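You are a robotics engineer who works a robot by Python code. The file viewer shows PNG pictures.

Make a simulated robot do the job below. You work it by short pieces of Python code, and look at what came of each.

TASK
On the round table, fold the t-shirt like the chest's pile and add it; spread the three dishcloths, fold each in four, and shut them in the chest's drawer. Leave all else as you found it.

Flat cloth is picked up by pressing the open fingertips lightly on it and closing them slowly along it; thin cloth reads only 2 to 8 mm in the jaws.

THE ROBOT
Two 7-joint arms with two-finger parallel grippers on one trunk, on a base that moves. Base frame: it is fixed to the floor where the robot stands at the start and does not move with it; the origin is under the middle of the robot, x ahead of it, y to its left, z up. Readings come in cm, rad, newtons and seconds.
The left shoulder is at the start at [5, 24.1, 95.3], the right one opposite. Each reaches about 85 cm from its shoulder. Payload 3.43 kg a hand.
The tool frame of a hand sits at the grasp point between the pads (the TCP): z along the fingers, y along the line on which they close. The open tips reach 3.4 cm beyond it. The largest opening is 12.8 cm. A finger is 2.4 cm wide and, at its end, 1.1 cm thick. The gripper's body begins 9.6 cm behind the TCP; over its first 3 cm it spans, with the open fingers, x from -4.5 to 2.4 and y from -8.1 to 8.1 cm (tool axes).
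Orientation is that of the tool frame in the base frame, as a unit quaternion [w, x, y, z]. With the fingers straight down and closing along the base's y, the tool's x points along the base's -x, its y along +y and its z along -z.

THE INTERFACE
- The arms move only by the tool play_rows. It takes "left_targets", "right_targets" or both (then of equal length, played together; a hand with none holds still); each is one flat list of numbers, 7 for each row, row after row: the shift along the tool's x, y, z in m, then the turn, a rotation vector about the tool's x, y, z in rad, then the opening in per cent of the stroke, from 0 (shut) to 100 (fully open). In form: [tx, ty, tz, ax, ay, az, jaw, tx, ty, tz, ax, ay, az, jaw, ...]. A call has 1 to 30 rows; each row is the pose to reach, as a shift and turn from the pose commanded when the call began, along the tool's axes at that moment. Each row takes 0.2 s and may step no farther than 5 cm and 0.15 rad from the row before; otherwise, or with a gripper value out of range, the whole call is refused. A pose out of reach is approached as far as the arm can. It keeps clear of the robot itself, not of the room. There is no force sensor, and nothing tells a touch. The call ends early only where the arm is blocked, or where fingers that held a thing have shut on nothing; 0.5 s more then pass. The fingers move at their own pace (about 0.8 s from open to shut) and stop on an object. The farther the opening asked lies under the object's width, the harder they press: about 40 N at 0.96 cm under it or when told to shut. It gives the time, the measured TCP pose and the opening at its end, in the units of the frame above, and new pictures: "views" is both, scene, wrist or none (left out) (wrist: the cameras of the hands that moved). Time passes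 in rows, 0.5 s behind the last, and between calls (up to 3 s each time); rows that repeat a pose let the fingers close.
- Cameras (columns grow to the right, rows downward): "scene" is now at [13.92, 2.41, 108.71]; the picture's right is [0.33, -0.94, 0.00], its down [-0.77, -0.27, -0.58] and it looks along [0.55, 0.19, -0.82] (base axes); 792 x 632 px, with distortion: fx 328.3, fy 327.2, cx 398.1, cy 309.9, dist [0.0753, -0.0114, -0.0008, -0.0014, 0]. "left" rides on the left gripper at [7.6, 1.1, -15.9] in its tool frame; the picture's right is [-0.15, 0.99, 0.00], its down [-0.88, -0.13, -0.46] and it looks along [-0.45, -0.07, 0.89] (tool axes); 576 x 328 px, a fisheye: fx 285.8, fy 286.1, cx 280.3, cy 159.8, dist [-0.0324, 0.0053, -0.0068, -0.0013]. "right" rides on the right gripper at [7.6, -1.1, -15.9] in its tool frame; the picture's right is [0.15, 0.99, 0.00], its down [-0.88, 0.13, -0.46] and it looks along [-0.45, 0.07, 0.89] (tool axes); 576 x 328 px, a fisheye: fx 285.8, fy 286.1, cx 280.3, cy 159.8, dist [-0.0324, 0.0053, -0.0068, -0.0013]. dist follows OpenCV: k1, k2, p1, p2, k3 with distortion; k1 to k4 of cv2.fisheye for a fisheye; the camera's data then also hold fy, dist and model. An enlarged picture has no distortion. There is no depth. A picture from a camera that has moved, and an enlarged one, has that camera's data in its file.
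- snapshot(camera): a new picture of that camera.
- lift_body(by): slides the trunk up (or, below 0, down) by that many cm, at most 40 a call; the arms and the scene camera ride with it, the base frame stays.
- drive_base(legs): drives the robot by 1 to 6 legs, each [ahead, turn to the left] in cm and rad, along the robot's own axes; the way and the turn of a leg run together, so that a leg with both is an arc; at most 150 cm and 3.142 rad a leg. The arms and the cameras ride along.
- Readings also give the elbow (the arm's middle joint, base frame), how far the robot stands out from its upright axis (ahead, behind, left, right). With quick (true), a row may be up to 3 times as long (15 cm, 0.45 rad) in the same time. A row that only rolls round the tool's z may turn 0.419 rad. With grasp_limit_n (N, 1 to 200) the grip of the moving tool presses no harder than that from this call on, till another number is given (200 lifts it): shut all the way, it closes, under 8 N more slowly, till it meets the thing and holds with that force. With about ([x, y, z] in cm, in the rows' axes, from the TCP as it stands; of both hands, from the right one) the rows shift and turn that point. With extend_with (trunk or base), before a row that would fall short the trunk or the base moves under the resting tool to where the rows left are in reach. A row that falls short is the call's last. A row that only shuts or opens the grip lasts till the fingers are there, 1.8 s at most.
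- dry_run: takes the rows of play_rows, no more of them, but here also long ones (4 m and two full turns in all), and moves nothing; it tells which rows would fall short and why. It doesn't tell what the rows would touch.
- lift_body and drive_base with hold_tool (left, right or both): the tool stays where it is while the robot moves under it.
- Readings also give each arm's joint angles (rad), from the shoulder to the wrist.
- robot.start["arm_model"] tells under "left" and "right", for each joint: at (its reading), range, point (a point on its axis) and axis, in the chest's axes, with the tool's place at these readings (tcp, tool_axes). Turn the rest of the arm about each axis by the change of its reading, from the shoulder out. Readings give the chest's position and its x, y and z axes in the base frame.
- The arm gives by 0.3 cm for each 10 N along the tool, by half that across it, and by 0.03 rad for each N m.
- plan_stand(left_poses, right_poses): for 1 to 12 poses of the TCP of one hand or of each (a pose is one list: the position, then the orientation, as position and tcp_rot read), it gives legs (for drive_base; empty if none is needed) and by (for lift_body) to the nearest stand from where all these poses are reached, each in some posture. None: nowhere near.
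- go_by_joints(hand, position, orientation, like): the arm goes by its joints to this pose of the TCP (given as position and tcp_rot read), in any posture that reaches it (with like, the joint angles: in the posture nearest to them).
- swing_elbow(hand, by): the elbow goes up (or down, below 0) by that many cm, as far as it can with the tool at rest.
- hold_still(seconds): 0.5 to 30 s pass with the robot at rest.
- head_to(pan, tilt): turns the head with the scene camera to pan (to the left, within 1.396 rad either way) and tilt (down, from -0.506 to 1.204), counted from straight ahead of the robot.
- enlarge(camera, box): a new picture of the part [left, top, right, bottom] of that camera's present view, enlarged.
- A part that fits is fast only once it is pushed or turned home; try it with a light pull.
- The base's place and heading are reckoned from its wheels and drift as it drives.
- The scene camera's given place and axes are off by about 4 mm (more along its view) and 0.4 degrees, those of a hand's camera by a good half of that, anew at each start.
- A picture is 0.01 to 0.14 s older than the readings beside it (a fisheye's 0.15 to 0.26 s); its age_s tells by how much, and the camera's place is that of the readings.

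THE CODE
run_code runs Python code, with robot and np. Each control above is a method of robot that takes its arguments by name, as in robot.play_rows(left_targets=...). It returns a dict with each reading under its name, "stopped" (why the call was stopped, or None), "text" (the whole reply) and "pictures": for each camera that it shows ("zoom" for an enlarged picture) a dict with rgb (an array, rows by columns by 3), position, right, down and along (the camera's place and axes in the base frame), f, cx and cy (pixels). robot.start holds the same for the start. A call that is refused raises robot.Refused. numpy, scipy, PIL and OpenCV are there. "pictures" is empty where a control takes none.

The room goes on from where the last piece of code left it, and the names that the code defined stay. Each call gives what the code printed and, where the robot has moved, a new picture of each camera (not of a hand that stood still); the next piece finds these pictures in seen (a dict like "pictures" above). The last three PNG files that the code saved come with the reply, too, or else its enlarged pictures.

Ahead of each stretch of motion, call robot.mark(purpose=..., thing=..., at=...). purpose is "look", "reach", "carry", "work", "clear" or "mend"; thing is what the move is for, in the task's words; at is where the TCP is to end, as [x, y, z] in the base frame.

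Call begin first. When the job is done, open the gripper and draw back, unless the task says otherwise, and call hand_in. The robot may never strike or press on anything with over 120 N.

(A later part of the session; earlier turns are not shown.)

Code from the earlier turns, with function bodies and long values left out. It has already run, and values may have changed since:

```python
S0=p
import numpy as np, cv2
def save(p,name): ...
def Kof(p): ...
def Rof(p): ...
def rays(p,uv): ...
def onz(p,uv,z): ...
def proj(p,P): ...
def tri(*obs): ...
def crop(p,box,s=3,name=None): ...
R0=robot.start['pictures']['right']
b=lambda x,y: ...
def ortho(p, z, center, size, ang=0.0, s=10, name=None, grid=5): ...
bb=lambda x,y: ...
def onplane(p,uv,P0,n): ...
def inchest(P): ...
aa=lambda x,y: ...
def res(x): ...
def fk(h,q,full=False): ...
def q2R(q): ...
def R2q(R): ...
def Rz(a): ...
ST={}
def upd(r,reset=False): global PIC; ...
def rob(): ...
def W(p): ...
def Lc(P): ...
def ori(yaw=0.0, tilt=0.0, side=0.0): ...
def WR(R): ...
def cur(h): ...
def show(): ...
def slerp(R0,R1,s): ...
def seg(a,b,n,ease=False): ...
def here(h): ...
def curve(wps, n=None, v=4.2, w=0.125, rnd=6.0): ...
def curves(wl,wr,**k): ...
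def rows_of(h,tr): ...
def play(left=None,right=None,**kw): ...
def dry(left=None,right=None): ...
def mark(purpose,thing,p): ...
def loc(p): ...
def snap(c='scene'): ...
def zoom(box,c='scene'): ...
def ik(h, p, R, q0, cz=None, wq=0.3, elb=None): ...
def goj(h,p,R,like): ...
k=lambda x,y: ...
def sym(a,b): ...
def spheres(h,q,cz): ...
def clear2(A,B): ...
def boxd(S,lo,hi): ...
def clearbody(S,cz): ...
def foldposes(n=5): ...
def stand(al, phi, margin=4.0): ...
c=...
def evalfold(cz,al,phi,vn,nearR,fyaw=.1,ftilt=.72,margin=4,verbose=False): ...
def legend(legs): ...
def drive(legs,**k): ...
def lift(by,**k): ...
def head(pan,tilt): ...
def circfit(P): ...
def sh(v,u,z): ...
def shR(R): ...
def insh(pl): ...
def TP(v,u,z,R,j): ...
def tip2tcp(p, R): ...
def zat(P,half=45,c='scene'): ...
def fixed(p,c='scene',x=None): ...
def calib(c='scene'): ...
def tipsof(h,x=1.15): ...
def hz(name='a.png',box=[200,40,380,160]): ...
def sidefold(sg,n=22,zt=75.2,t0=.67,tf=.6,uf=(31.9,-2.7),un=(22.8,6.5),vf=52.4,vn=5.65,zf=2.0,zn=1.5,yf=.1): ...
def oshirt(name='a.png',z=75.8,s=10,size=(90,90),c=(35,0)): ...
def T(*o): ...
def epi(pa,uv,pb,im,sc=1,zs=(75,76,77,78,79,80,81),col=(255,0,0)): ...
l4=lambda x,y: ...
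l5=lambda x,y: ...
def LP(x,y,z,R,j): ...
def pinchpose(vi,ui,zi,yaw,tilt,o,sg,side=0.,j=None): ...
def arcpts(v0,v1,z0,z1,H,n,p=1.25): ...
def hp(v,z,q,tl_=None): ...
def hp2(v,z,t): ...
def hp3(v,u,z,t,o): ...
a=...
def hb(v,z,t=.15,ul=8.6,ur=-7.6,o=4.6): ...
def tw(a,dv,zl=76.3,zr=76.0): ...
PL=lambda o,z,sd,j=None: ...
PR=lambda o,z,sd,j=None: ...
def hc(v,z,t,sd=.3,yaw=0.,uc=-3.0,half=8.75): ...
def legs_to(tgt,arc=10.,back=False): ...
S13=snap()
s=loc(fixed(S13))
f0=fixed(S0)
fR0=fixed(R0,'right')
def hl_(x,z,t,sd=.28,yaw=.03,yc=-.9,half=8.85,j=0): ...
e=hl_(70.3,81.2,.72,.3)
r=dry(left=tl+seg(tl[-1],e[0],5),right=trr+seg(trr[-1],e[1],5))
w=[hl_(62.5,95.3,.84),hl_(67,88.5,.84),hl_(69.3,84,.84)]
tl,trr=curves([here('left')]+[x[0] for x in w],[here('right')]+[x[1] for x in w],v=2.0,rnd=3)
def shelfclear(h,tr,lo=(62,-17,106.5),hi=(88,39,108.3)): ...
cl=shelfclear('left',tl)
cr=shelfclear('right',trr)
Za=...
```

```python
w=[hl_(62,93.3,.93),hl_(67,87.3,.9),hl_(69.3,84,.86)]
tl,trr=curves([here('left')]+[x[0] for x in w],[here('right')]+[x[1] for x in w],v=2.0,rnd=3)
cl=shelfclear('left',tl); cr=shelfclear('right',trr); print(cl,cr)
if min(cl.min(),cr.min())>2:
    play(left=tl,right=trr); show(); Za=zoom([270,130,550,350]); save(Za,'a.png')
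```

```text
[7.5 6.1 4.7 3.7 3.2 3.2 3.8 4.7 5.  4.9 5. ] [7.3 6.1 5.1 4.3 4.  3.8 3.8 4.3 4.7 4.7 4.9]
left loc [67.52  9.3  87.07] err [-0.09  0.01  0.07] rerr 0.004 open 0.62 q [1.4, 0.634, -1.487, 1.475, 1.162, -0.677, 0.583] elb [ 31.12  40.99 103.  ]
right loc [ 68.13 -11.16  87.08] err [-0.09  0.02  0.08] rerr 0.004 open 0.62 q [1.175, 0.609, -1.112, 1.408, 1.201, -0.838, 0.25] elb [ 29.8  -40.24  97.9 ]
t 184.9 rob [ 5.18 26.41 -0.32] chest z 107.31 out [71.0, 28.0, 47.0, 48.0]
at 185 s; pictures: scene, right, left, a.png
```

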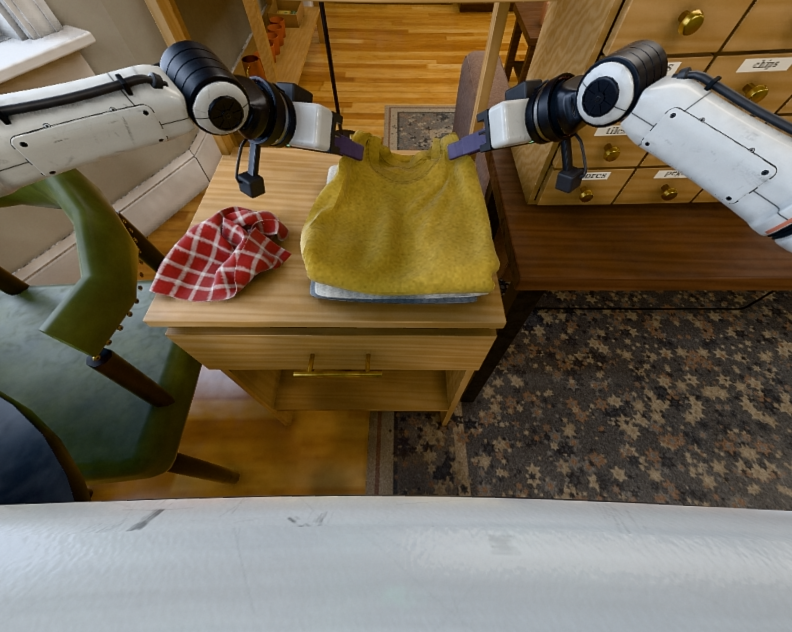

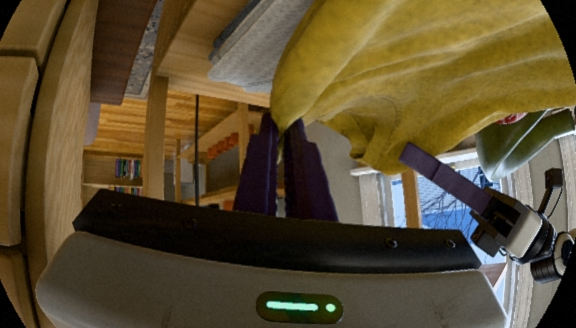

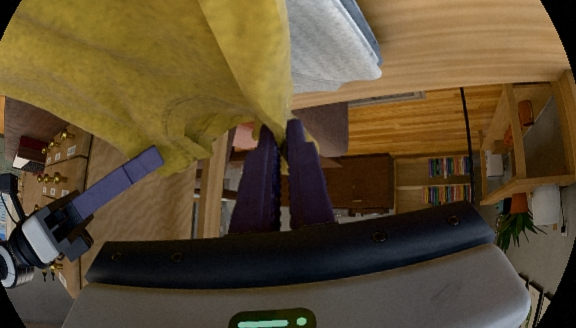

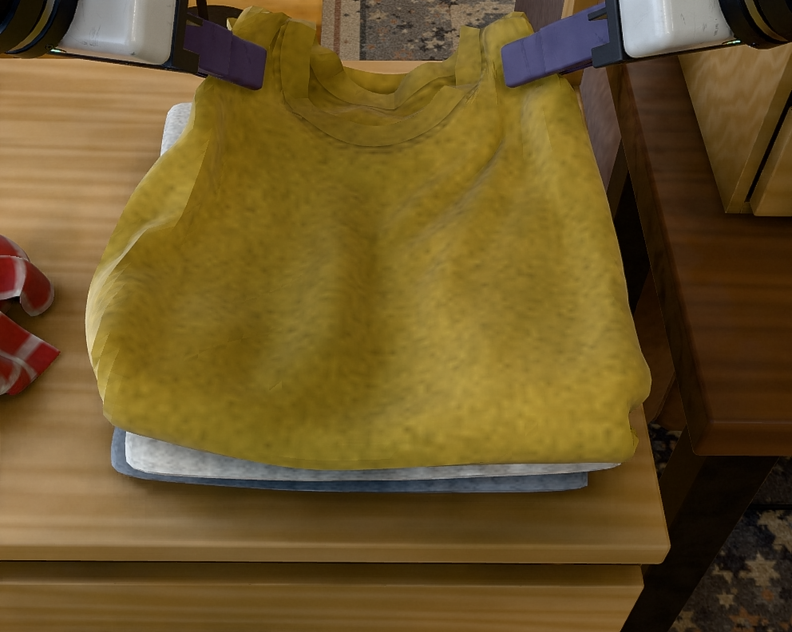

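```python
X,e=tri((fixed(Za),(170,106)),(fixed(seen['left'],'left'),(381,74))); print(Lc(X),e)
print([Lc(onz(fixed(seen['right'],'right'),(208,72),z)) for z in(77.5,78.5)])
print([Lc(onz(fixed(Za),(127,462),z)) for z in(77.5,78.5)])
```

```text
[74.4  14.16 78.84] [0.18, 0.18]
[array([ 76.72, -12.65,  77.5 ]), array([ 75.11, -13.29,  78.5 ])]
[array([44.66, 13.36, 77.5 ]), array([43.95, 13.05, 78.5 ])]
at 185 s; pictures: none, as the robot has not moved
```

```python
e=hl_(69.9,80.3,.84,.3,.03,.2,9.3)
tl=seg(here('left'),e[0],4); trr=seg(here('right'),e[1],4)
mark('carry','t-shirt',e[0][0]); play(left=tl,right=trr); show()
tl=[];trr=[]
for x,z,hf,o_ in[(70.1,80.5,9.9,2.2),(70.3,80.6,10.6,3.4),(70.3,80.7,11,3.8),(70.4,80.8,12.3,3.8),(70.5,80.8,13.8,3.8),(70.6,80.8,15.2,3.8),(70,81.6,16.3,3.8),(68,83.5,17,3.8),(64.5,86,17.5,3.8),(60.5,88,18,3.8),(56.5,89.5,18.5,3.8),(53,90.5,19,3.8)]:
    e=hl_(x,z,.84 if x>62 else .84-(62-x)*.02,.3,.03,.2,hf,o_/12.8*100); tl.append(e[0]); trr.append(e[1])
cl=shelfclear('left',tl); cr=shelfclear('right',trr); cab=shelfclear('right',trr,(64,-90,70),(110,-24,125)); print(cl,cr,cab)
print('cabinet corner',onz(loc(fixed(S13)),[(533,205),(790,201)],74.5))
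```

```text
left loc [68.18 11.04 83.54] err [-0.11  0.15  0.22] rerr 0.004 open 0.64 q [1.337, 0.637, -1.487, 1.391, 1.257, -0.607, 0.44] elb [ 30.6   41.12 101.5 ]
right loc [ 68.78 -10.43  83.51] err [-0.15  0.14  0.19] rerr 0.002 open 0.62 q [1.145, 0.569, -1.147, 1.316, 1.244, -0.771, 0.176] elb [ 30.17 -39.14  96.9 ]
t 186.2 rob [ 5.18 26.41 -0.32] chest z 107.4 out [72.0, 28.0, 47.0, 47.0]
[6.  5.8 5.8 5.7 5.6 5.6 5.5 5.9 6.6 6.5 7.6 9.5] [ 6.8  7.   7.1  7.8  8.6  9.   8.4  7.2  7.1  8.7 10.5 12.4] [-2.2 -2.9 -3.3 -4.2 -4.2 -4.2 -4.2 -4.2 -0.7  3.   6.2  8.9]
cabinet corner [[ 68.83 -26.49  74.5 ]
 [ 68.71 -73.81  74.5 ]]
at 186 s; pictures: scene, right, left
```

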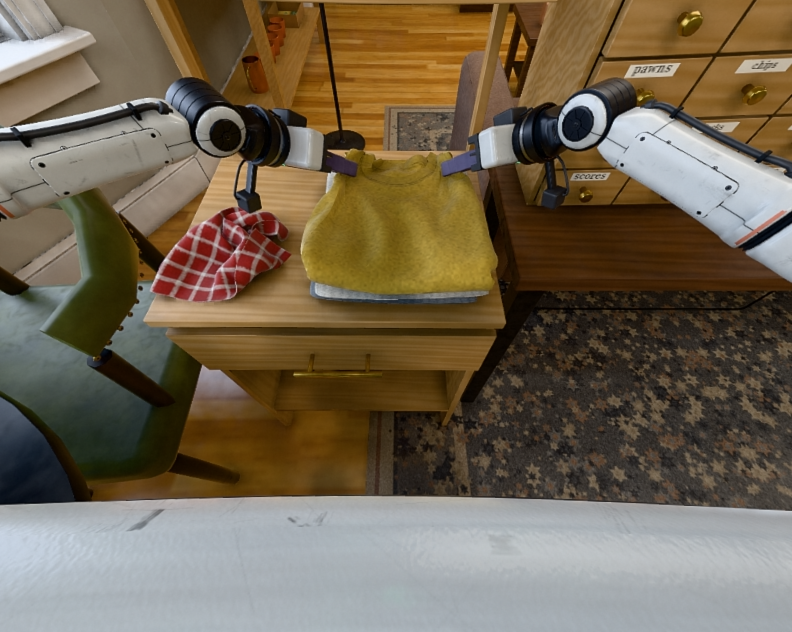

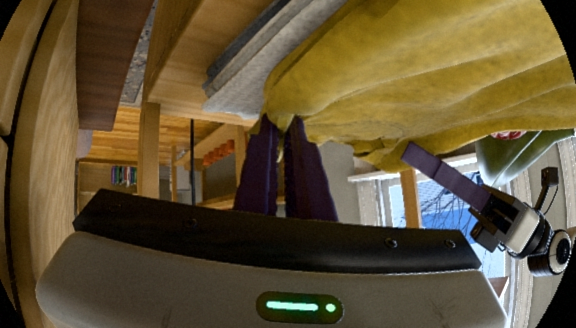

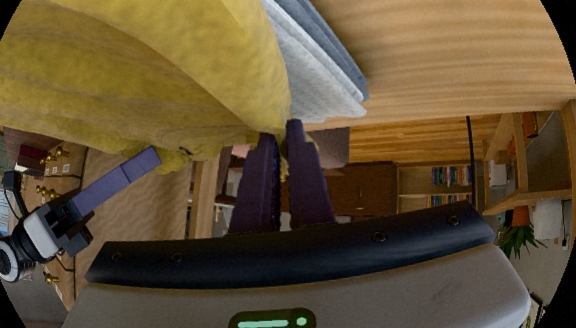

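```python
def handpts(p,R):
    pts=[(x,y,z) for x in(-2.5,2.5) for y in(-8.9,8.9) for z in(-9.6,-12,-16)]+[(-5.3,y,z) for y in(-2.8,2.8) for z in(-10,-16)]+[(x,y,z) for x in(6,10.5) for y in(-3,3) for z in(-15.5,-19.5)]
    return np.c_[p+np.array(pts)@R.T,np.zeros(len(pts))]
def hl2(x,z,t,sd,yw,half,o_): return LP(x,.2+half,z,ori(-yw+.02,t,-sd),o_/12.8*100),LP(x,.2-half,z,ori(yw+.02,t,sd),o_/12.8*100)
tl=[];trr=[]
for a_ in[(70,80.5,.82,.26,.24,9.9,2.2),(70.1,80.6,.8,.21,.19,10.6,3.4),(70.2,80.7,.79,.16,.14,11,3.8),(70.3,80.8,.78,.11,.09,12.3,3.8),(70.4,80.8,.78,.07,.05,13.8,3.8),(70.4,80.8,.78,.05,.03,15.2,3.8),(69.8,81.8,.78,.05,.03,16.2,3.8),(67.5,84,.8,.05,.05,16.5,3.8),(64,86.5,.8,.05,.08,17,3.8),(60,88.5,.76,.05,.12,17.5,3.8),(56,90,.7,.03,.16,18,3.8),(52,91,.62,0,.2,19,3.8),(49,91.5,.55,0,.24,20,3.8)]:
    e=hl2(*a_); tl.append(e[0]); trr.append(e[1])
cl=shelfclear('left',tl); cr=shelfclear('right',trr); cab=np.array([boxd(handpts(p,R),(67.5,-90,70),(110,-25.5,125)) for p,R,j in [here('right')]+trr]); print(cl,cr,cab)
print(np.array([handpts(p,R)[:,2].min() for p,R,j in tl]))
if min(cl.min(),cr.min(),cab[1:].min())>1.5:
    mark('clear','t-shirt',tl[-1][0]); play(left=tl,right=trr); show(); Za=zoom([270,130,550,350]); save(Za,'a.png')
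    ortho(loc(fixed(snap())),80.5,(60,5),(60,50),0,15,'b.png',5)
```

```text
[ 5.9  5.9  6.   5.9  6.   6.1  5.8  6.3  6.3  7.4  9.4 11.9 13.6] [ 6.3  5.9  5.8  5.8  5.9  6.   5.8  6.3  6.6  8.1 10.5 13.2 15.2] [ 1.77  2.08  2.62  3.27  3.15  3.02  2.92  3.44  5.77  8.97 12.1  15.02 17.7  19.41]
[ 85.6   86.34  86.85  87.35  87.48  87.54  88.54  90.34  92.84  95.63  98.36 100.8  101.88]
left loc [48.15 20.41 95.07] err [-0.07  0.04  0.07] rerr 0.003 open 3.84 q [1.677, 1.019, -1.408, 2.175, 1.316, -1.422, 0.955] elb [ 23.14  49.64 109.6 ]
right loc [ 48.13 -20.03  95.07] err [-0.1  -0.02  0.07] rerr 0.005 open 3.84 q [1.353, 0.962, -1.031, 2.168, 1.243, -1.583, 0.848] elb [ 23.97 -48.46 104.3 ]
t 189.7 rob [ 5.18 26.41 -0.32] chest z 107.4 out [51.0, 28.0, 56.0, 55.0]
at 190 s; pictures: scene, right, left, a.png, b.png
```

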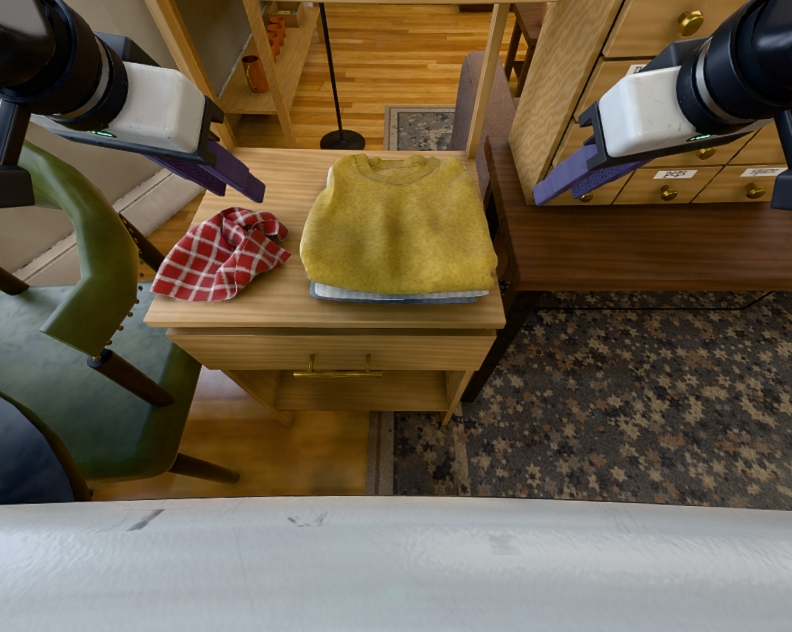

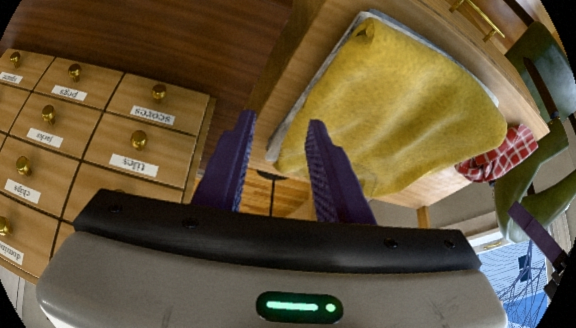

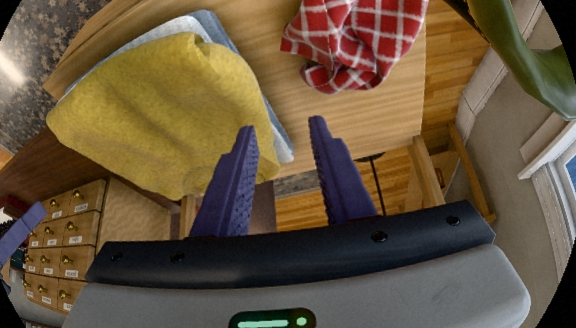

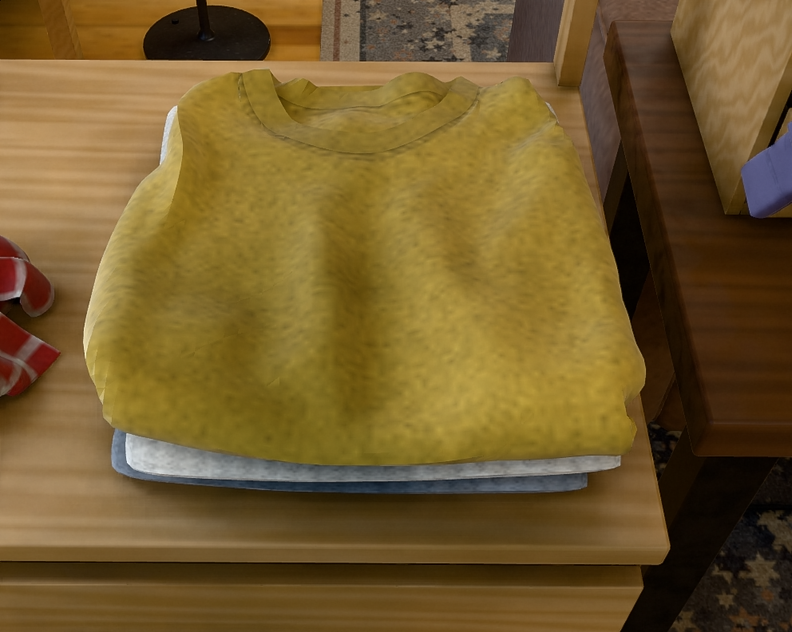

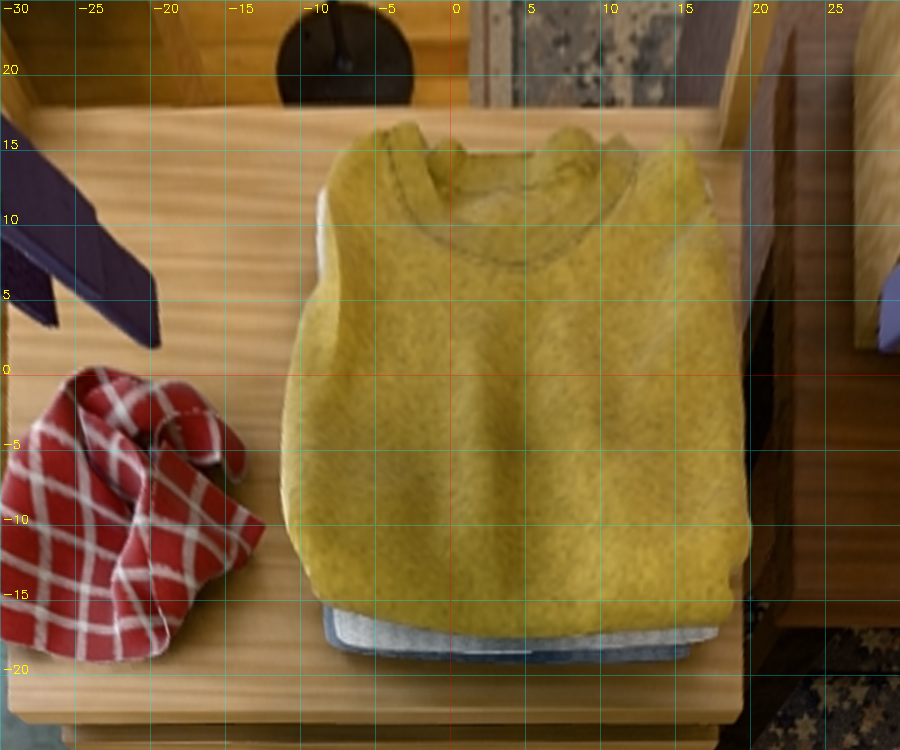

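```python
lib11='''
def orth(p,z,center,size,s):
    W_,H_=int(size[0]*s),int(size[1]*s)
    X,Y=np.meshgrid((np.arange(W_)-W_/2)/s,(H_/2-np.arange(H_))/s)
    Z=np.broadcast_to(z,X.shape)
    P=np.stack([center[0]+Y,center[1]-X,Z],2).reshape(-1,3)
    uv=proj(p,P).reshape(H_,W_,2).astype(np.float32)
    h,w=p['rgb'].shape[:2]; ok=(uv[...,0]>0)&(uv[...,0]<w-1)&(uv[...,1]>0)&(uv[...,1]<h-1)
    return cv2.remap(np.asarray(p['rgb']).astype(np.uint8),uv[...,0],uv[...,1],cv2.INTER_LINEAR),ok
def sweep(ps,center,size,zs,s=10,sig=8,hp=4.):
    best=None; out=[]
    for z in zs:
        G=[]
        for p in ps:
            im,ok=orth(p,z,center,size,s); g=np.log(im.astype(np.float32).mean(2)+15)
            g=cv2.GaussianBlur(g,(0,0),1.2)-cv2.GaussianBlur(g,(0,0),hp); g=g/np.sqrt(cv2.GaussianBlur(g*g,(0,0),sig)+1e-5)
            G.append(g*ok)
        out.append(sum(cv2.GaussianBlur(G[0]*g,(0,0),sig) for g in G[1:])/(len(G)-1))
    out=np.array(out); return np.array(zs)[out.argmax(0)],out.max(0)
def hmap(ps,center,size,zs,name,s=10,sig=8,hp=4.,step=3,thr=.25):
    Z,C=sweep(ps,center,size,zs,s,sig,hp); im,_=orth(ps[0],cv2.medianBlur(Z.astype(np.float32),5),center,size,s)
    k=max(1,int(900/im.shape[1]*2))/2; im=cv2.resize(im,None,fx=k,fy=k)
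    for y in range(int(step*s/2),Z.shape[0],int(step*s)):
        for x in range(int(step*s/2),Z.shape[1],int(step*s)):
            if C[y,x]>thr: cv2.putText(im,'%.1f'%Z[y,x],(int(x*k)-14,int(y*k)+4),0,.4,(0,0,0),2); cv2.putText(im,'%.1f'%Z[y,x],(int(x*k)-14,int(y*k)+4),0,.4,(0,255,255),1)
    save(im,name); return Z,C
'''
open('lib.py','a').write(lib11); exec(lib11)
Zl=zoom([40,10,300,210],'left'); Zr=zoom([260,10,520,210],'right')
Z,Cc=hmap([loc(fixed(Za)),loc(fixed(Zl,'left')),loc(fixed(Zr,'right'))],(60,0),(36,38),np.arange(77,87,.2),'a.png',s=10,sig=12,hp=5,thr=.2)
```

```text
at 190 s; pictures: a.png
```

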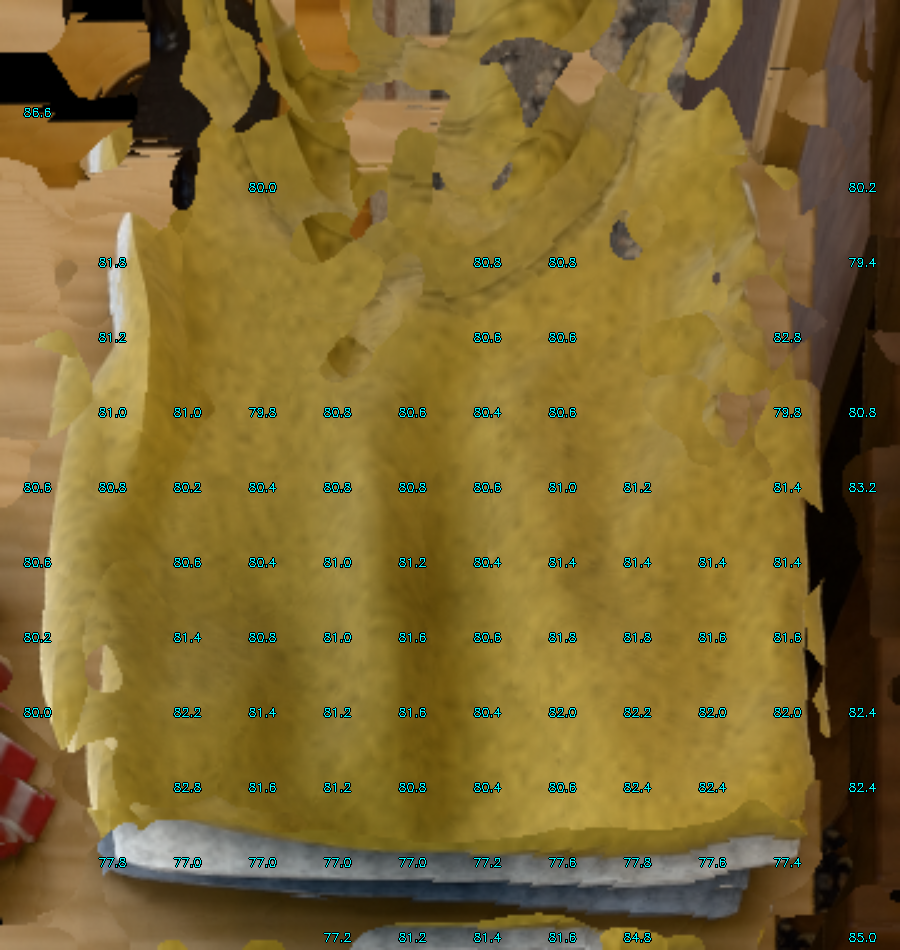

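```python
Zred=zoom([140,185,310,320]); save(Zred,'b.png'); Zredl=zoom([270,0,440,110],'left'); save(Zredl,'c.png')
def sq(yl,yr,z): return LP(51.5,yl,z,ori(-np.pi/2,.1),50),LP(50.5,yr,z,ori(np.pi/2,.1),50)
w=[sq(18.2,-17.3,84),sq(18.2,-17.3,78.9)]
tl,trr=curves([here('left')]+[x[0] for x in w],[here('right')]+[x[1] for x in w],rnd=3)
e=sq(14.1,-14.3,78.9); tl+=seg(tl[-1],e[0],4); trr+=seg(trr[-1],e[1],4)
w=[sq(16.5,-16.5,80),sq(18,-19,88)]
a_,b_=curves([tl[-1]]+[x[0] for x in w],[trr[-1]]+[x[1] for x in w],rnd=3); tl+=a_; trr+=b_
cl=shelfclear('left',tl); cr=shelfclear('right',trr); cab=np.array([boxd(handpts(p,R),(67.5,-90,70),(110,-25.5,125)) for p,R,j in trr]); print(len(tl),cl,cr,cab.min())
r=dry(left=tl,right=trr)
```

```text
22 [12.8 11.5 10.2  8.9  7.7  6.7  5.7  4.9  4.3  4.   3.9  4.1  5.3  5.3  5.3  5.3  5.3  5.3  5.3  5.2  2.4  1.2] [15.  14.2 12.9 11.6 10.3  9.1  7.8  6.7  5.8  5.1  4.7  4.7  6.5  6.5  6.4  6.3  6.3  6.3  6.3  5.6  3.2  2.3] 8.582551947316995
every row is in reach
at 190 s; pictures: scene, b.png, c.png
```

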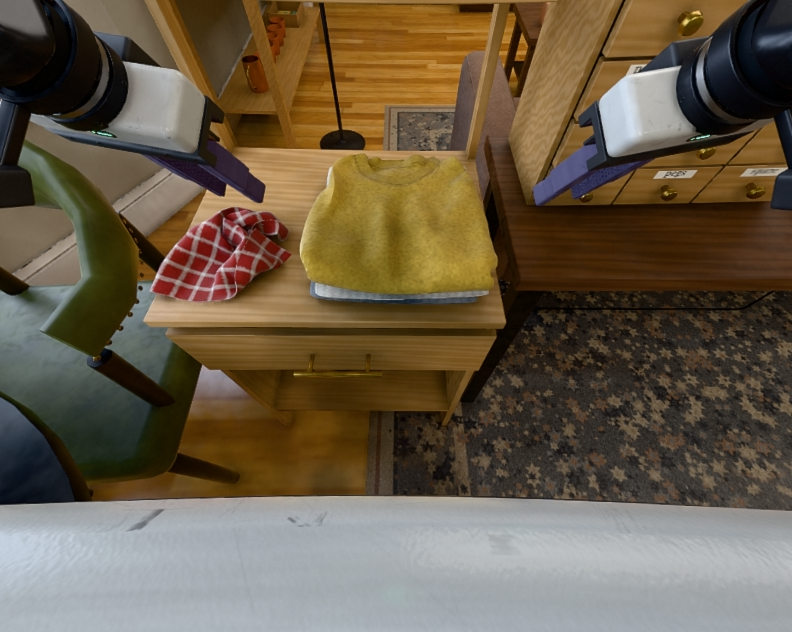

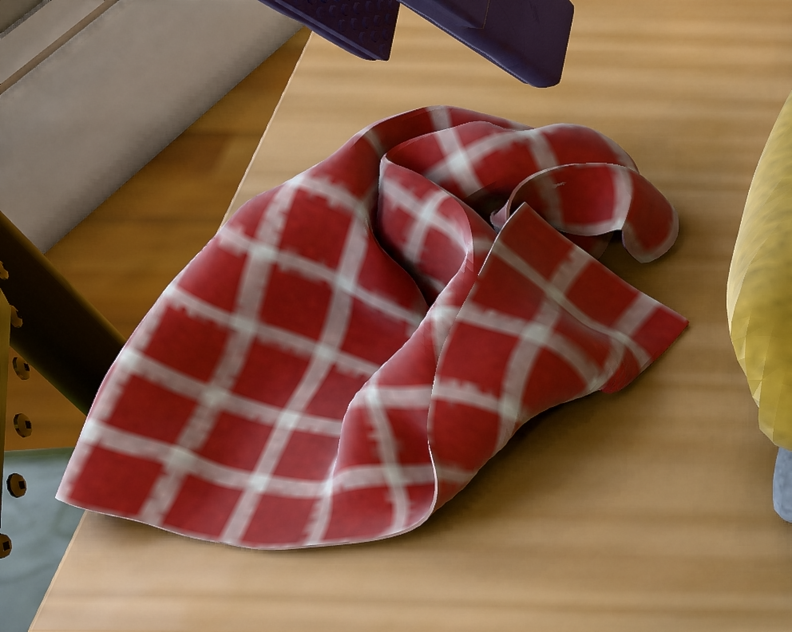

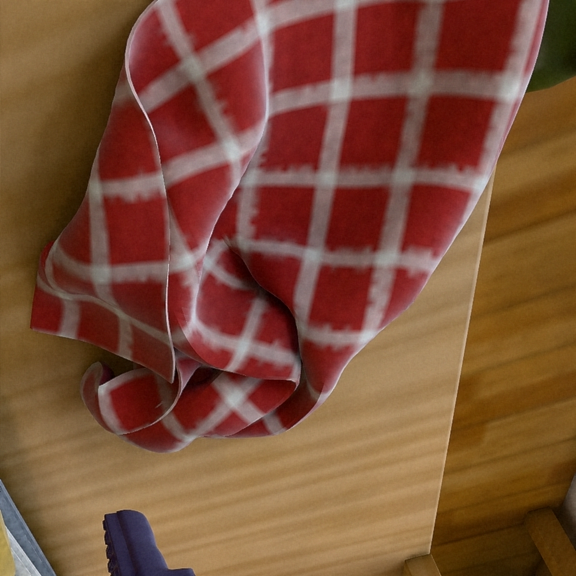

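```python
fa,fl=loc(fixed(Zred)),loc(fixed(Zredl,'left'))
print('B',tri((fa,(524,202)),(fl,(173,382))),'C',tri((fa,(689,322)),(fl,(31,328))))
print('B edge',tri((fa,(490,252)),(fl,(169,320))),'B-C mid',tri((fa,(590,253)),(fl,(130,360))))
print('A',[onz(fa,(56,497),z) for z in(75,76,77)])
tl,trr=curves([here('left'),sq(18.2,-17.3,84)[0],sq(18.2,-17.3,78.9)[0]],[here('right'),sq(18.2,-17.3,84)[1],sq(18.2,-17.3,78.9)[1]],rnd=3)
e=sq(14.1,-14.3,78.9); tl+=seg(tl[-1],e[0],4); trr+=seg(trr[-1],e[1],4)
a_,b_=curves([tl[-1],sq(16,-16.5,80.5)[0],LP(46,24,88,ori(-np.pi/2,.1),45)],[trr[-1],sq(16,-16.5,80.5)[1],LP(45,-16,89,ori(np.pi/2-.2,.2),45)],rnd=3); tl+=a_; trr+=b_
print(shelfclear('left',tl).min(),shelfclear('right',trr).min()); r=dry(left=tl,right=trr); assert 'every row' in r['text']
mark('work','t-shirt',e[0][0]); play(left=tl,right=trr); show()
ortho(loc(fixed(snap())),80.5,(60,5),(60,50),0,15,'b.png',5);
```

```text
B (array([57.  , 24.87, 79.1 ]), [0.01, 0.01]) C (array([54.78, 19.44, 75.23]), [0.05, 0.05])
B edge (array([53.81, 25.22, 79.51]), [0.22, 0.22]) B-C mid (array([57.16, 23.3 , 76.5 ]), [0.1, 0.1])
A [array([46.52, 40.41, 75.  ]), array([45.81, 39.52, 76.  ]), array([45.1 , 38.63, 77.  ])]
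3.9 4.7
every row is in reach
left loc [45.89 23.64 91.51] err [-0.11  0.07  0.01] rerr 0.002 open 5.7 q [1.669, 0.915, -1.461, 1.785, 1.735, -1.663, -0.675] elb [ 25.69  47.63 109.7 ]
right loc [ 45.   -15.47  92.57] err [-0.09  0.08  0.01] rerr 0.003 open 5.73 q [1.433, 0.745, -1.126, 1.845, 1.625, -1.745, -0.283] elb [ 28.93 -43.68 105.  ]
t 195.0 rob [ 5.18 26.41 -0.32] chest z 107.48 out [52.0, 28.0, 54.0, 51.0]
at 195 s; pictures: scene, right, left, b.png
```

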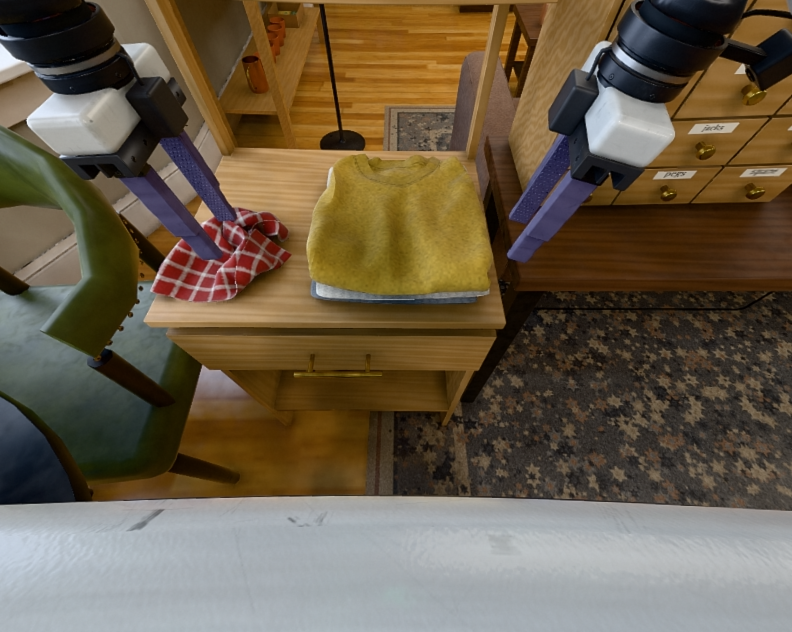

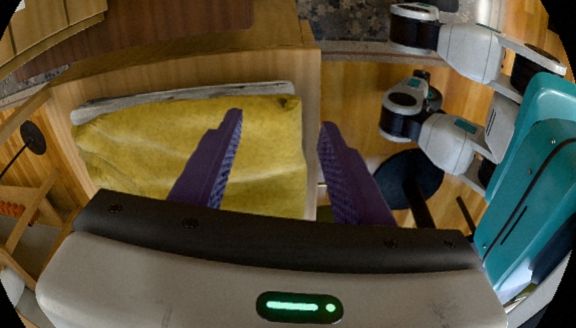

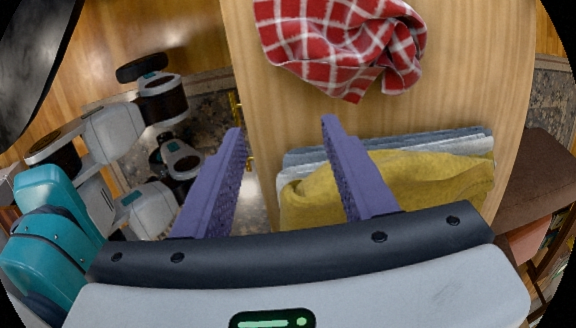

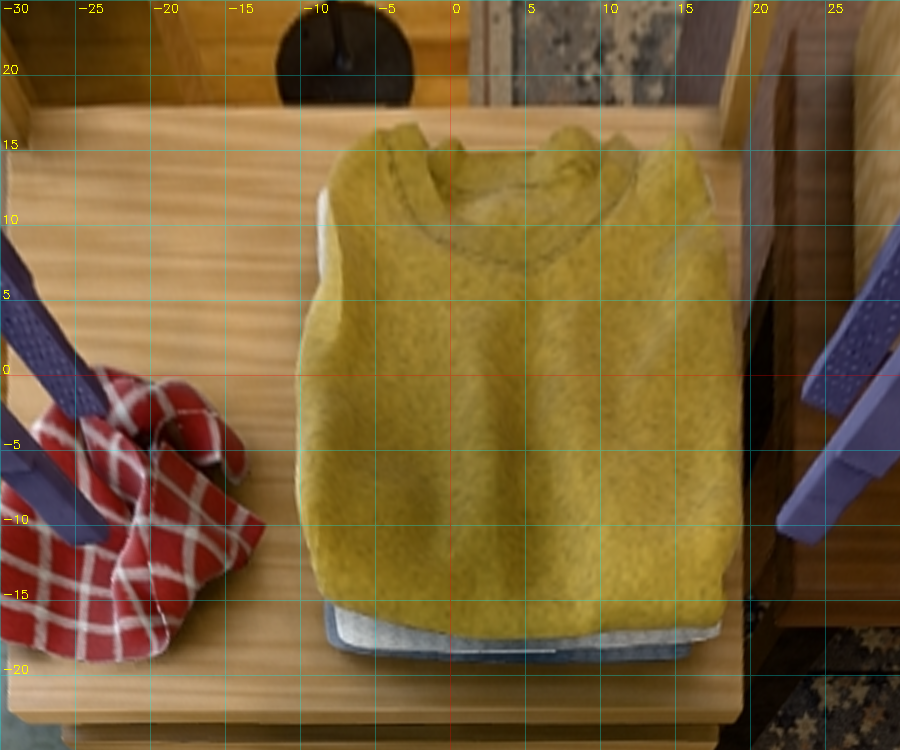

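```python
CH=rob().copy()   # chest frame = robot frame at the chest stand
def ch(x,y,z): return Lc(np.r_[CH[:2],0]+Rz(CH[2])@np.array([x,y,z]))
def inch(pl): return (W(pl)-np.r_[CH[:2],0])@Rz(CH[2])
def CP(x,y,z,R,j): R=Rz(CH[2]-rob()[2])@R; return (tip2tcp(ch(x,y,z),R),R,j)
Zl=zoom([230,0,450,120],'left'); print(tri((fa,(56,497)),(loc(fixed(Zl,'left')),(0,0)))[1])
mark('reach','red dishcloth',(46,38,80))
drive([[0,.6]]); show(); Za=zat(ch(52,31,77),75); save(Za,'a.png')
Zl=zoom([200,0,520,220],'left'); save(Zl,'b.png')
```

```text
[0.57, 0.57]
left loc [45.53 23.25 91.44] err [0. 0. 0.] rerr 0.000 open 5.7 q [1.667, 0.915, -1.459, 1.785, 1.733, -1.662, -0.674] elb [ 25.22  47.14 109.7 ]
right loc [ 44.82 -15.86  92.55] err [0. 0. 0.] rerr 0.000 open 5.73 q [1.431, 0.747, -1.126, 1.845, 1.625, -1.745, -0.286] elb [ 28.81 -44.15 105.  ]
t 197.2 rob [ 5.42 26.93  0.27] chest z 107.48 out [52.0, 28.0, 54.0, 51.0]
at 197 s; pictures: scene, right, left, a.png, b.png
```

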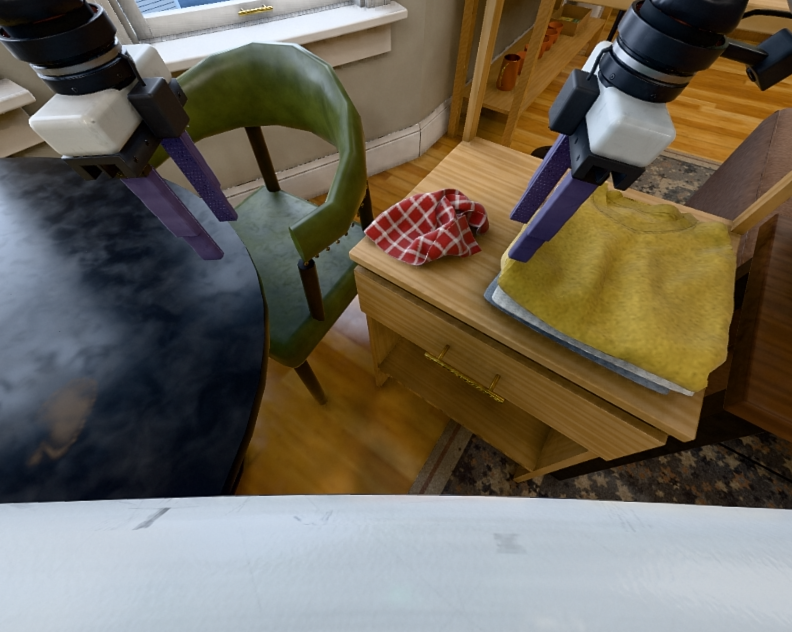

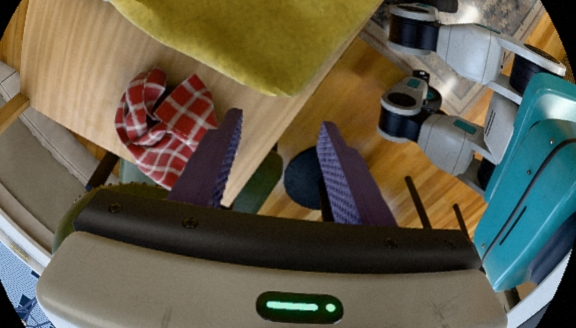

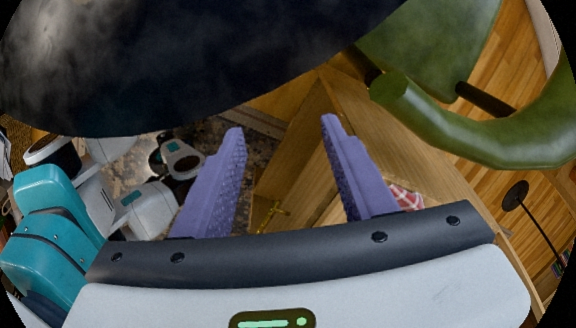

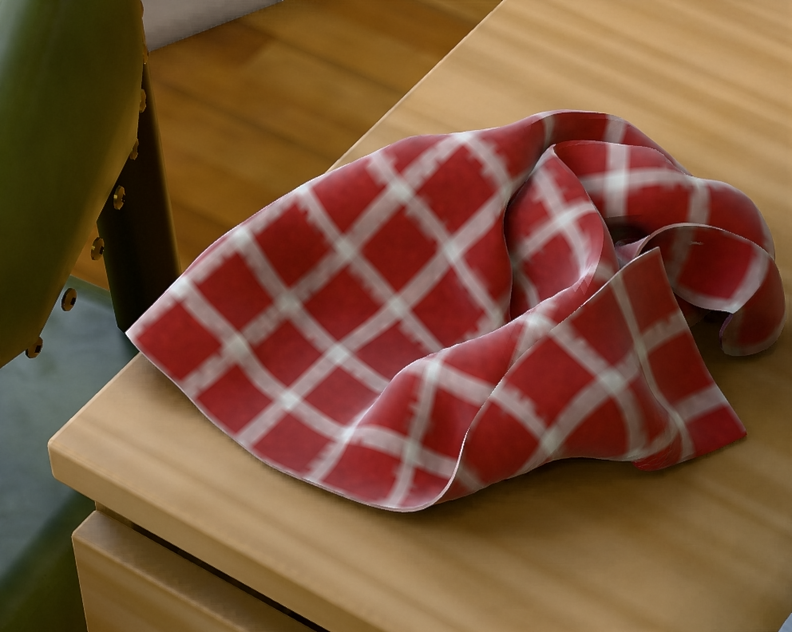

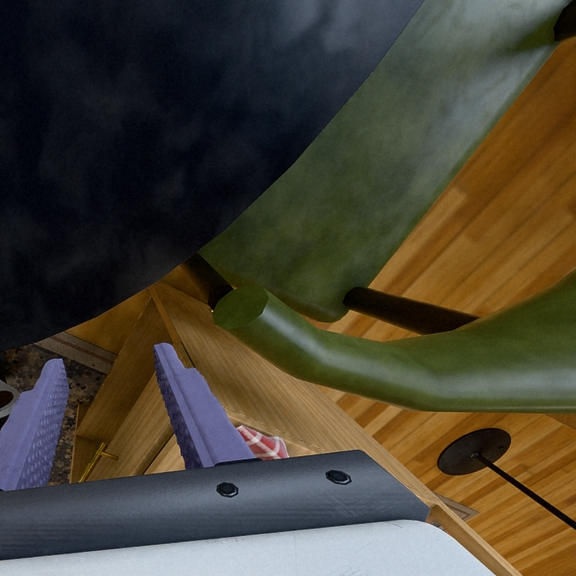

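```python
Zr=zoom([100,55,250,195],'right'); save(Zr,'a.png')
fa=fixed(Za)
X,e=tri((fa,(126,334)),(fixed(Zl,'left'),(232,423))); print('A',inch(Lc(X)),e)
X,e=tri((fa,(126,334)),(fixed(Zred),(56,497))); print('A',inch(Lc(X)),e)
X,e=tri((fa,(658,247)),(fixed(seen['right'],'right'),(154,116))); print('B',inch(Lc(X)),e,inch(Lc(onz(fa,(658,247),79.1))))
print('corner',inch(Lc(onz(fa,(48,442),75))))
for uv in[(126,334),(180,385),(240,443),(315,486)]: print([inch(Lc(onz(fa,uv,z)))[:2] for z in(75.2,76)])
X,e=tri((fixed(seen['scene']),(296,228)),(fixed(Zl,'left'),(245,305))); print('chair arm tip',inch(Lc(X)),e)
```

```text
A [45.28 38.78 76.01] [0.57, 0.57]
A [44.   37.23 78.58] [0.02, 0.02]
B [56.95 24.36 79.24] [0.04, 0.04] [57.15 24.45 79.1 ]
corner [41.13 38.79 75.  ]
[array([46.63, 39.6 ]), array([46.01, 39.04])]
[array([45.71, 36.51]), array([45.11, 36.01])]
[array([44.68, 33.2 ]), array([44.1 , 32.75])]
[array([44.53, 29.99]), array([43.95, 29.6 ])]
chair arm tip [38.97 50.62 74.71] [1.17, 1.17]
at 197 s; pictures: a.png
```

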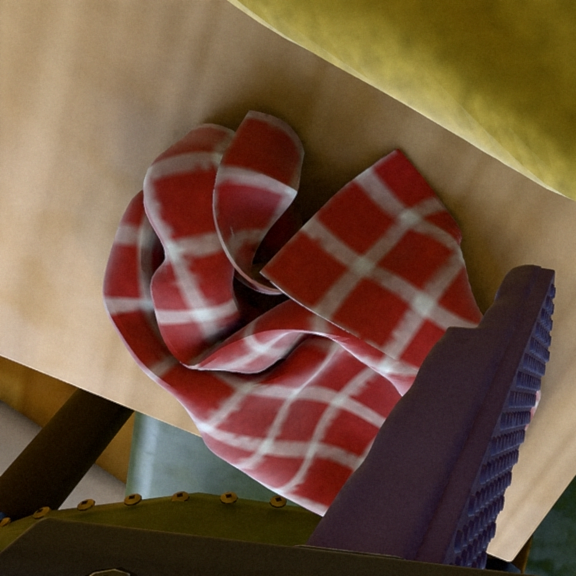

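```python
RA=ori(-np.pi/2-.25,.35); RBk=ori(np.pi,-.38); J34=3.4/12.8*100; J46=4.6/12.8*100
pA=CP(46.7,37.3,79,RA,J46); pB=CP(55.2,23.8,81.5,RBk,J34)
tl,trr=curves([here('left'),CP(45.5,39,83,RA,J46),pA],[here('right'),CP(52,21,87,ori(np.pi-.2,-.3),J34),pB],rnd=4)
r=dry(left=tl+[CP(46.7,37.3,75,RA,J46)],right=trr+[CP(55.2,23.8,77.3,RBk,J34)])
def clearch(h,tr,lo,hi):
    q=ST[h+'_joint angles']; out=[]
    for p,R,j in tr:
        q,er,el=ik(h,p,R,q); S=spheres(h,q,ST['chest position'][2]); S=np.r_[S,handpts(p,R)]; S[:,:3]=[inch(s) for s in S[:,:3]]; out.append(boxd(S,lo,hi))
    return np.array(out).round(1)
SHELF=((62,-17,106.5),(88,39,108.3))
cl,cr=clearch('left',tl,*SHELF),clearch('right',trr,*SHELF); print(cl,cr)
if 'every row' in r['text'] and min(cl.min(),cr.min())>2:
    mark('reach','red dishcloth',pA[0]); play(left=tl,right=trr); show(); Zl,Zr=hz(box=[170,10,400,170]); Za=zat(ch(52,31,77),75); save(Za,'b.png')
```

```text
left hand would fall short: row 11, 12, 13 (row 11: the arm is stretched; short by 1.6 cm and 0.017 rad; no clear posture reaches the last pose from here; it does with the base 10.0 cm ahead and 0.0 to the left; it does with the tool turned by [0.07, -0.244, 0.07] rad about the base axes; with extend_with the robot looks for a place from which the rows are in reach)
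[28.4 26.1 23.6 21.2 18.8 16.5 14.3 12.1 10.   8.7  9.3  9.9] [5.4 5.4 5.4 4.7 4.2 3.8 3.6 3.6 3.7 3.4 2.7 2.6]
at 197 s; pictures: scene
```

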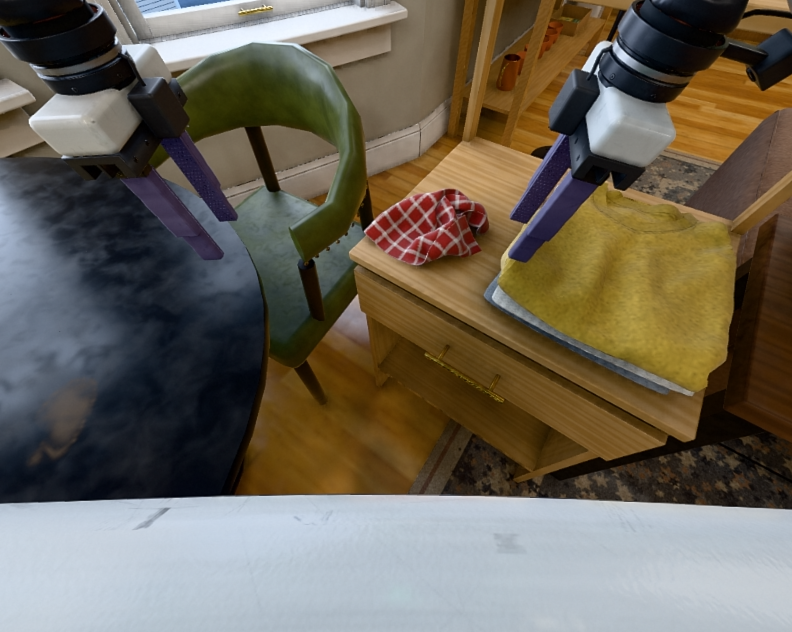

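```python
RA=ori(-np.pi/2-.2,.15); RBk=ori(np.pi,-.45,-.12); print(RBk[:,2])
pA=CP(46.7,37.3,79,RA,J46); pB=CP(55.2,23.8,81.5,RBk,J34)
tl,trr=curves([here('left'),CP(45.5,39,83,RA,J46),pA],[here('right'),CP(51,19,87,ori(np.pi-.2,-.35,-.1),J34),pB],rnd=4)
r=dry(left=tl+[CP(46.7,37.3,75,RA,J46),CP(48.5,37,75,RA,J46)],right=trr+[CP(55.2,23.8,77.3,RBk,J34)])
cl,cr=clearch('left',tl,*SHELF),clearch('right',trr,*SHELF); print(cl,cr)
if 'every row' in r['text'] and min(cl.min(),cr.min())>2:
    mark('reach','red dishcloth',pA[0]); play(left=tl,right=trr); show(); Zl,Zr=hz(box=[170,10,400,170]); Za=zat(ch(52,31,77),75); save(Za,'b.png')
```

```text
[ 0.43  0.12 -0.89]
every row is in reach
[28.4 26.  23.4 20.9 18.4 16.1 13.9 11.9 10.1  9.1  9.7  9.6] [5.6 5.9 6.1 5.7 5.4 5.4 5.5 5.8 6.1 5.5 4.4 4.1]
left loc [58.77  4.19 82.51] err [ 0.04 -0.12 -0.02] rerr 0.004 open 4.81 q [1.506, 0.028, -1.484, 0.66, 1.611, -1.599, -1.726] elb [ 35.91  22.63 106.  ]
right loc [ 58.16 -11.38  85.04] err [-0.02 -0.09  0.  ] rerr 0.002 open 3.5 q [1.532, 0.401, -1.573, 1.557, 1.072, -1.511, -1.407] elb [ 34.18 -34.73 106.7 ]
t 200.2 rob [ 5.42 26.93  0.27] chest z 107.86 out [69.0, 28.0, 30.0, 40.0]
at 200 s; pictures: scene, right, left, a.png, b.png
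```

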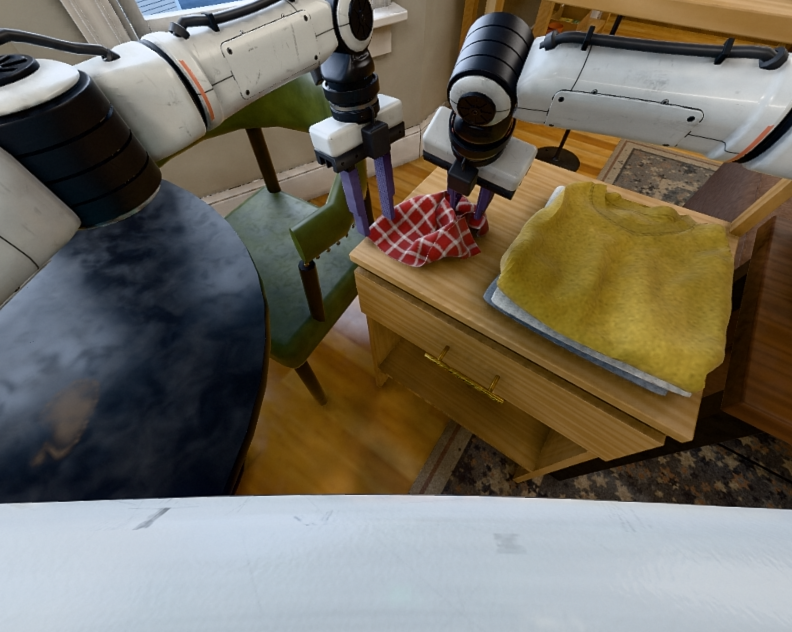

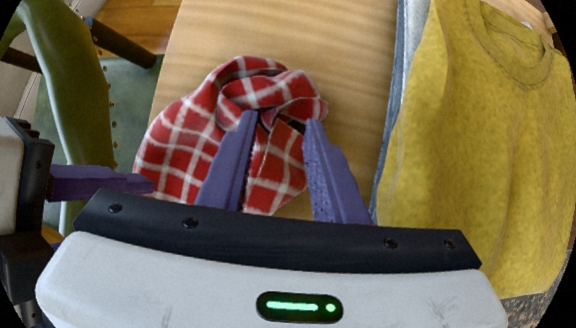

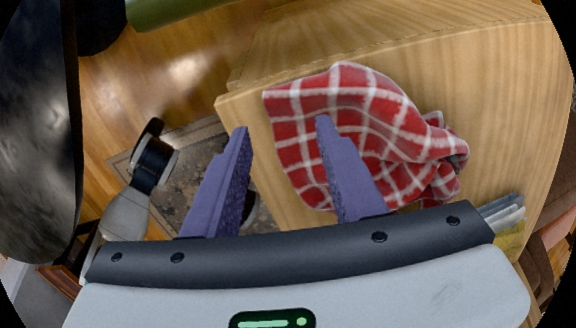

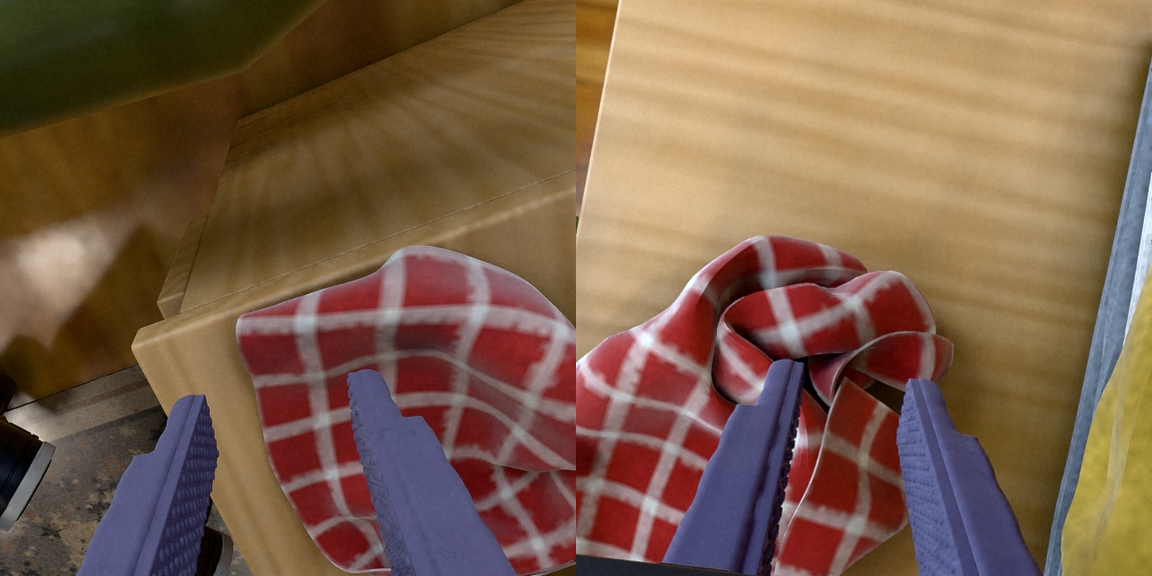

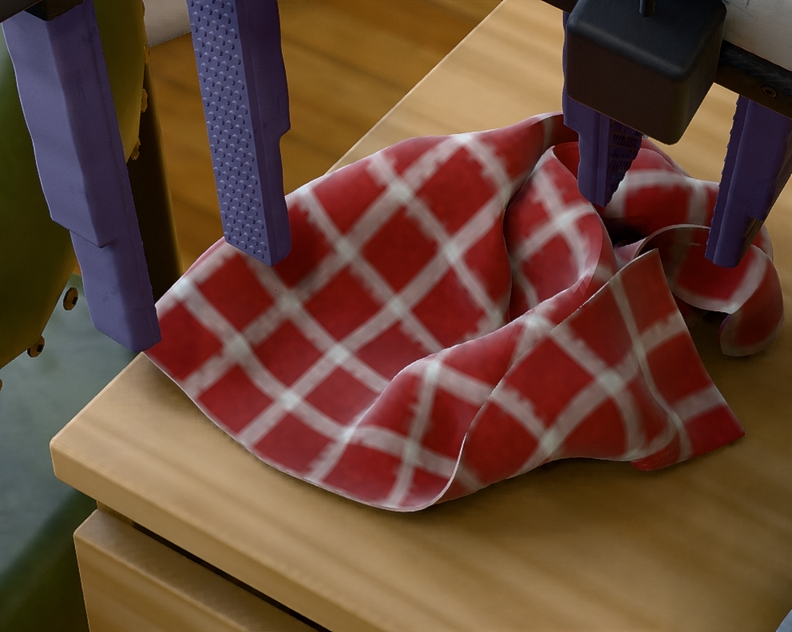

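```python
fa,fl,fr=fixed(Za),fixed(Zl,'left'),fixed(Zr,'right')
def TC_(*o):
    X,e=tri(*o); return inch(Lc(X)),e
print('A',TC_((fa,(126,334)),(fl,(238,318))),'edge1',TC_((fa,(184,389)),(fl,(254,383))),'in',TC_((fa,(238,350)),(fl,(320,368))),'side',TC_((fa,(183,277)),(fl,(310,293))))
print('B',TC_((fa,(658,249)),(fr,(846-576,377))),'B edge',TC_((fa,(615,277)),(fr,(825-576,430))),'fold beside',TC_((fa,(606,240)),(fr,(812-576,405))))
print(inch(Lc(onz(fl,(133,345),75))))
```

```text
A (array([45.95, 38.96, 76.11]), [0.07, 0.07]) edge1 (array([45.43, 36.04, 75.54]), [0.09, 0.09]) in (array([48.11, 35.68, 75.42]), [0.06, 0.06]) side (array([48.88, 38.9 , 76.47]), [0.18, 0.18])
B (array([57.49, 24.43, 78.79]), [0.07, 0.07]) B edge (array([55.26, 24.88, 78.96]), [0.11, 0.11]) fold beside (array([56.06, 25.63, 79.56]), [0.24, 0.24])
[41.54 38.9  75.  ]
at 200 s; pictures: none, as the robot has not moved
```

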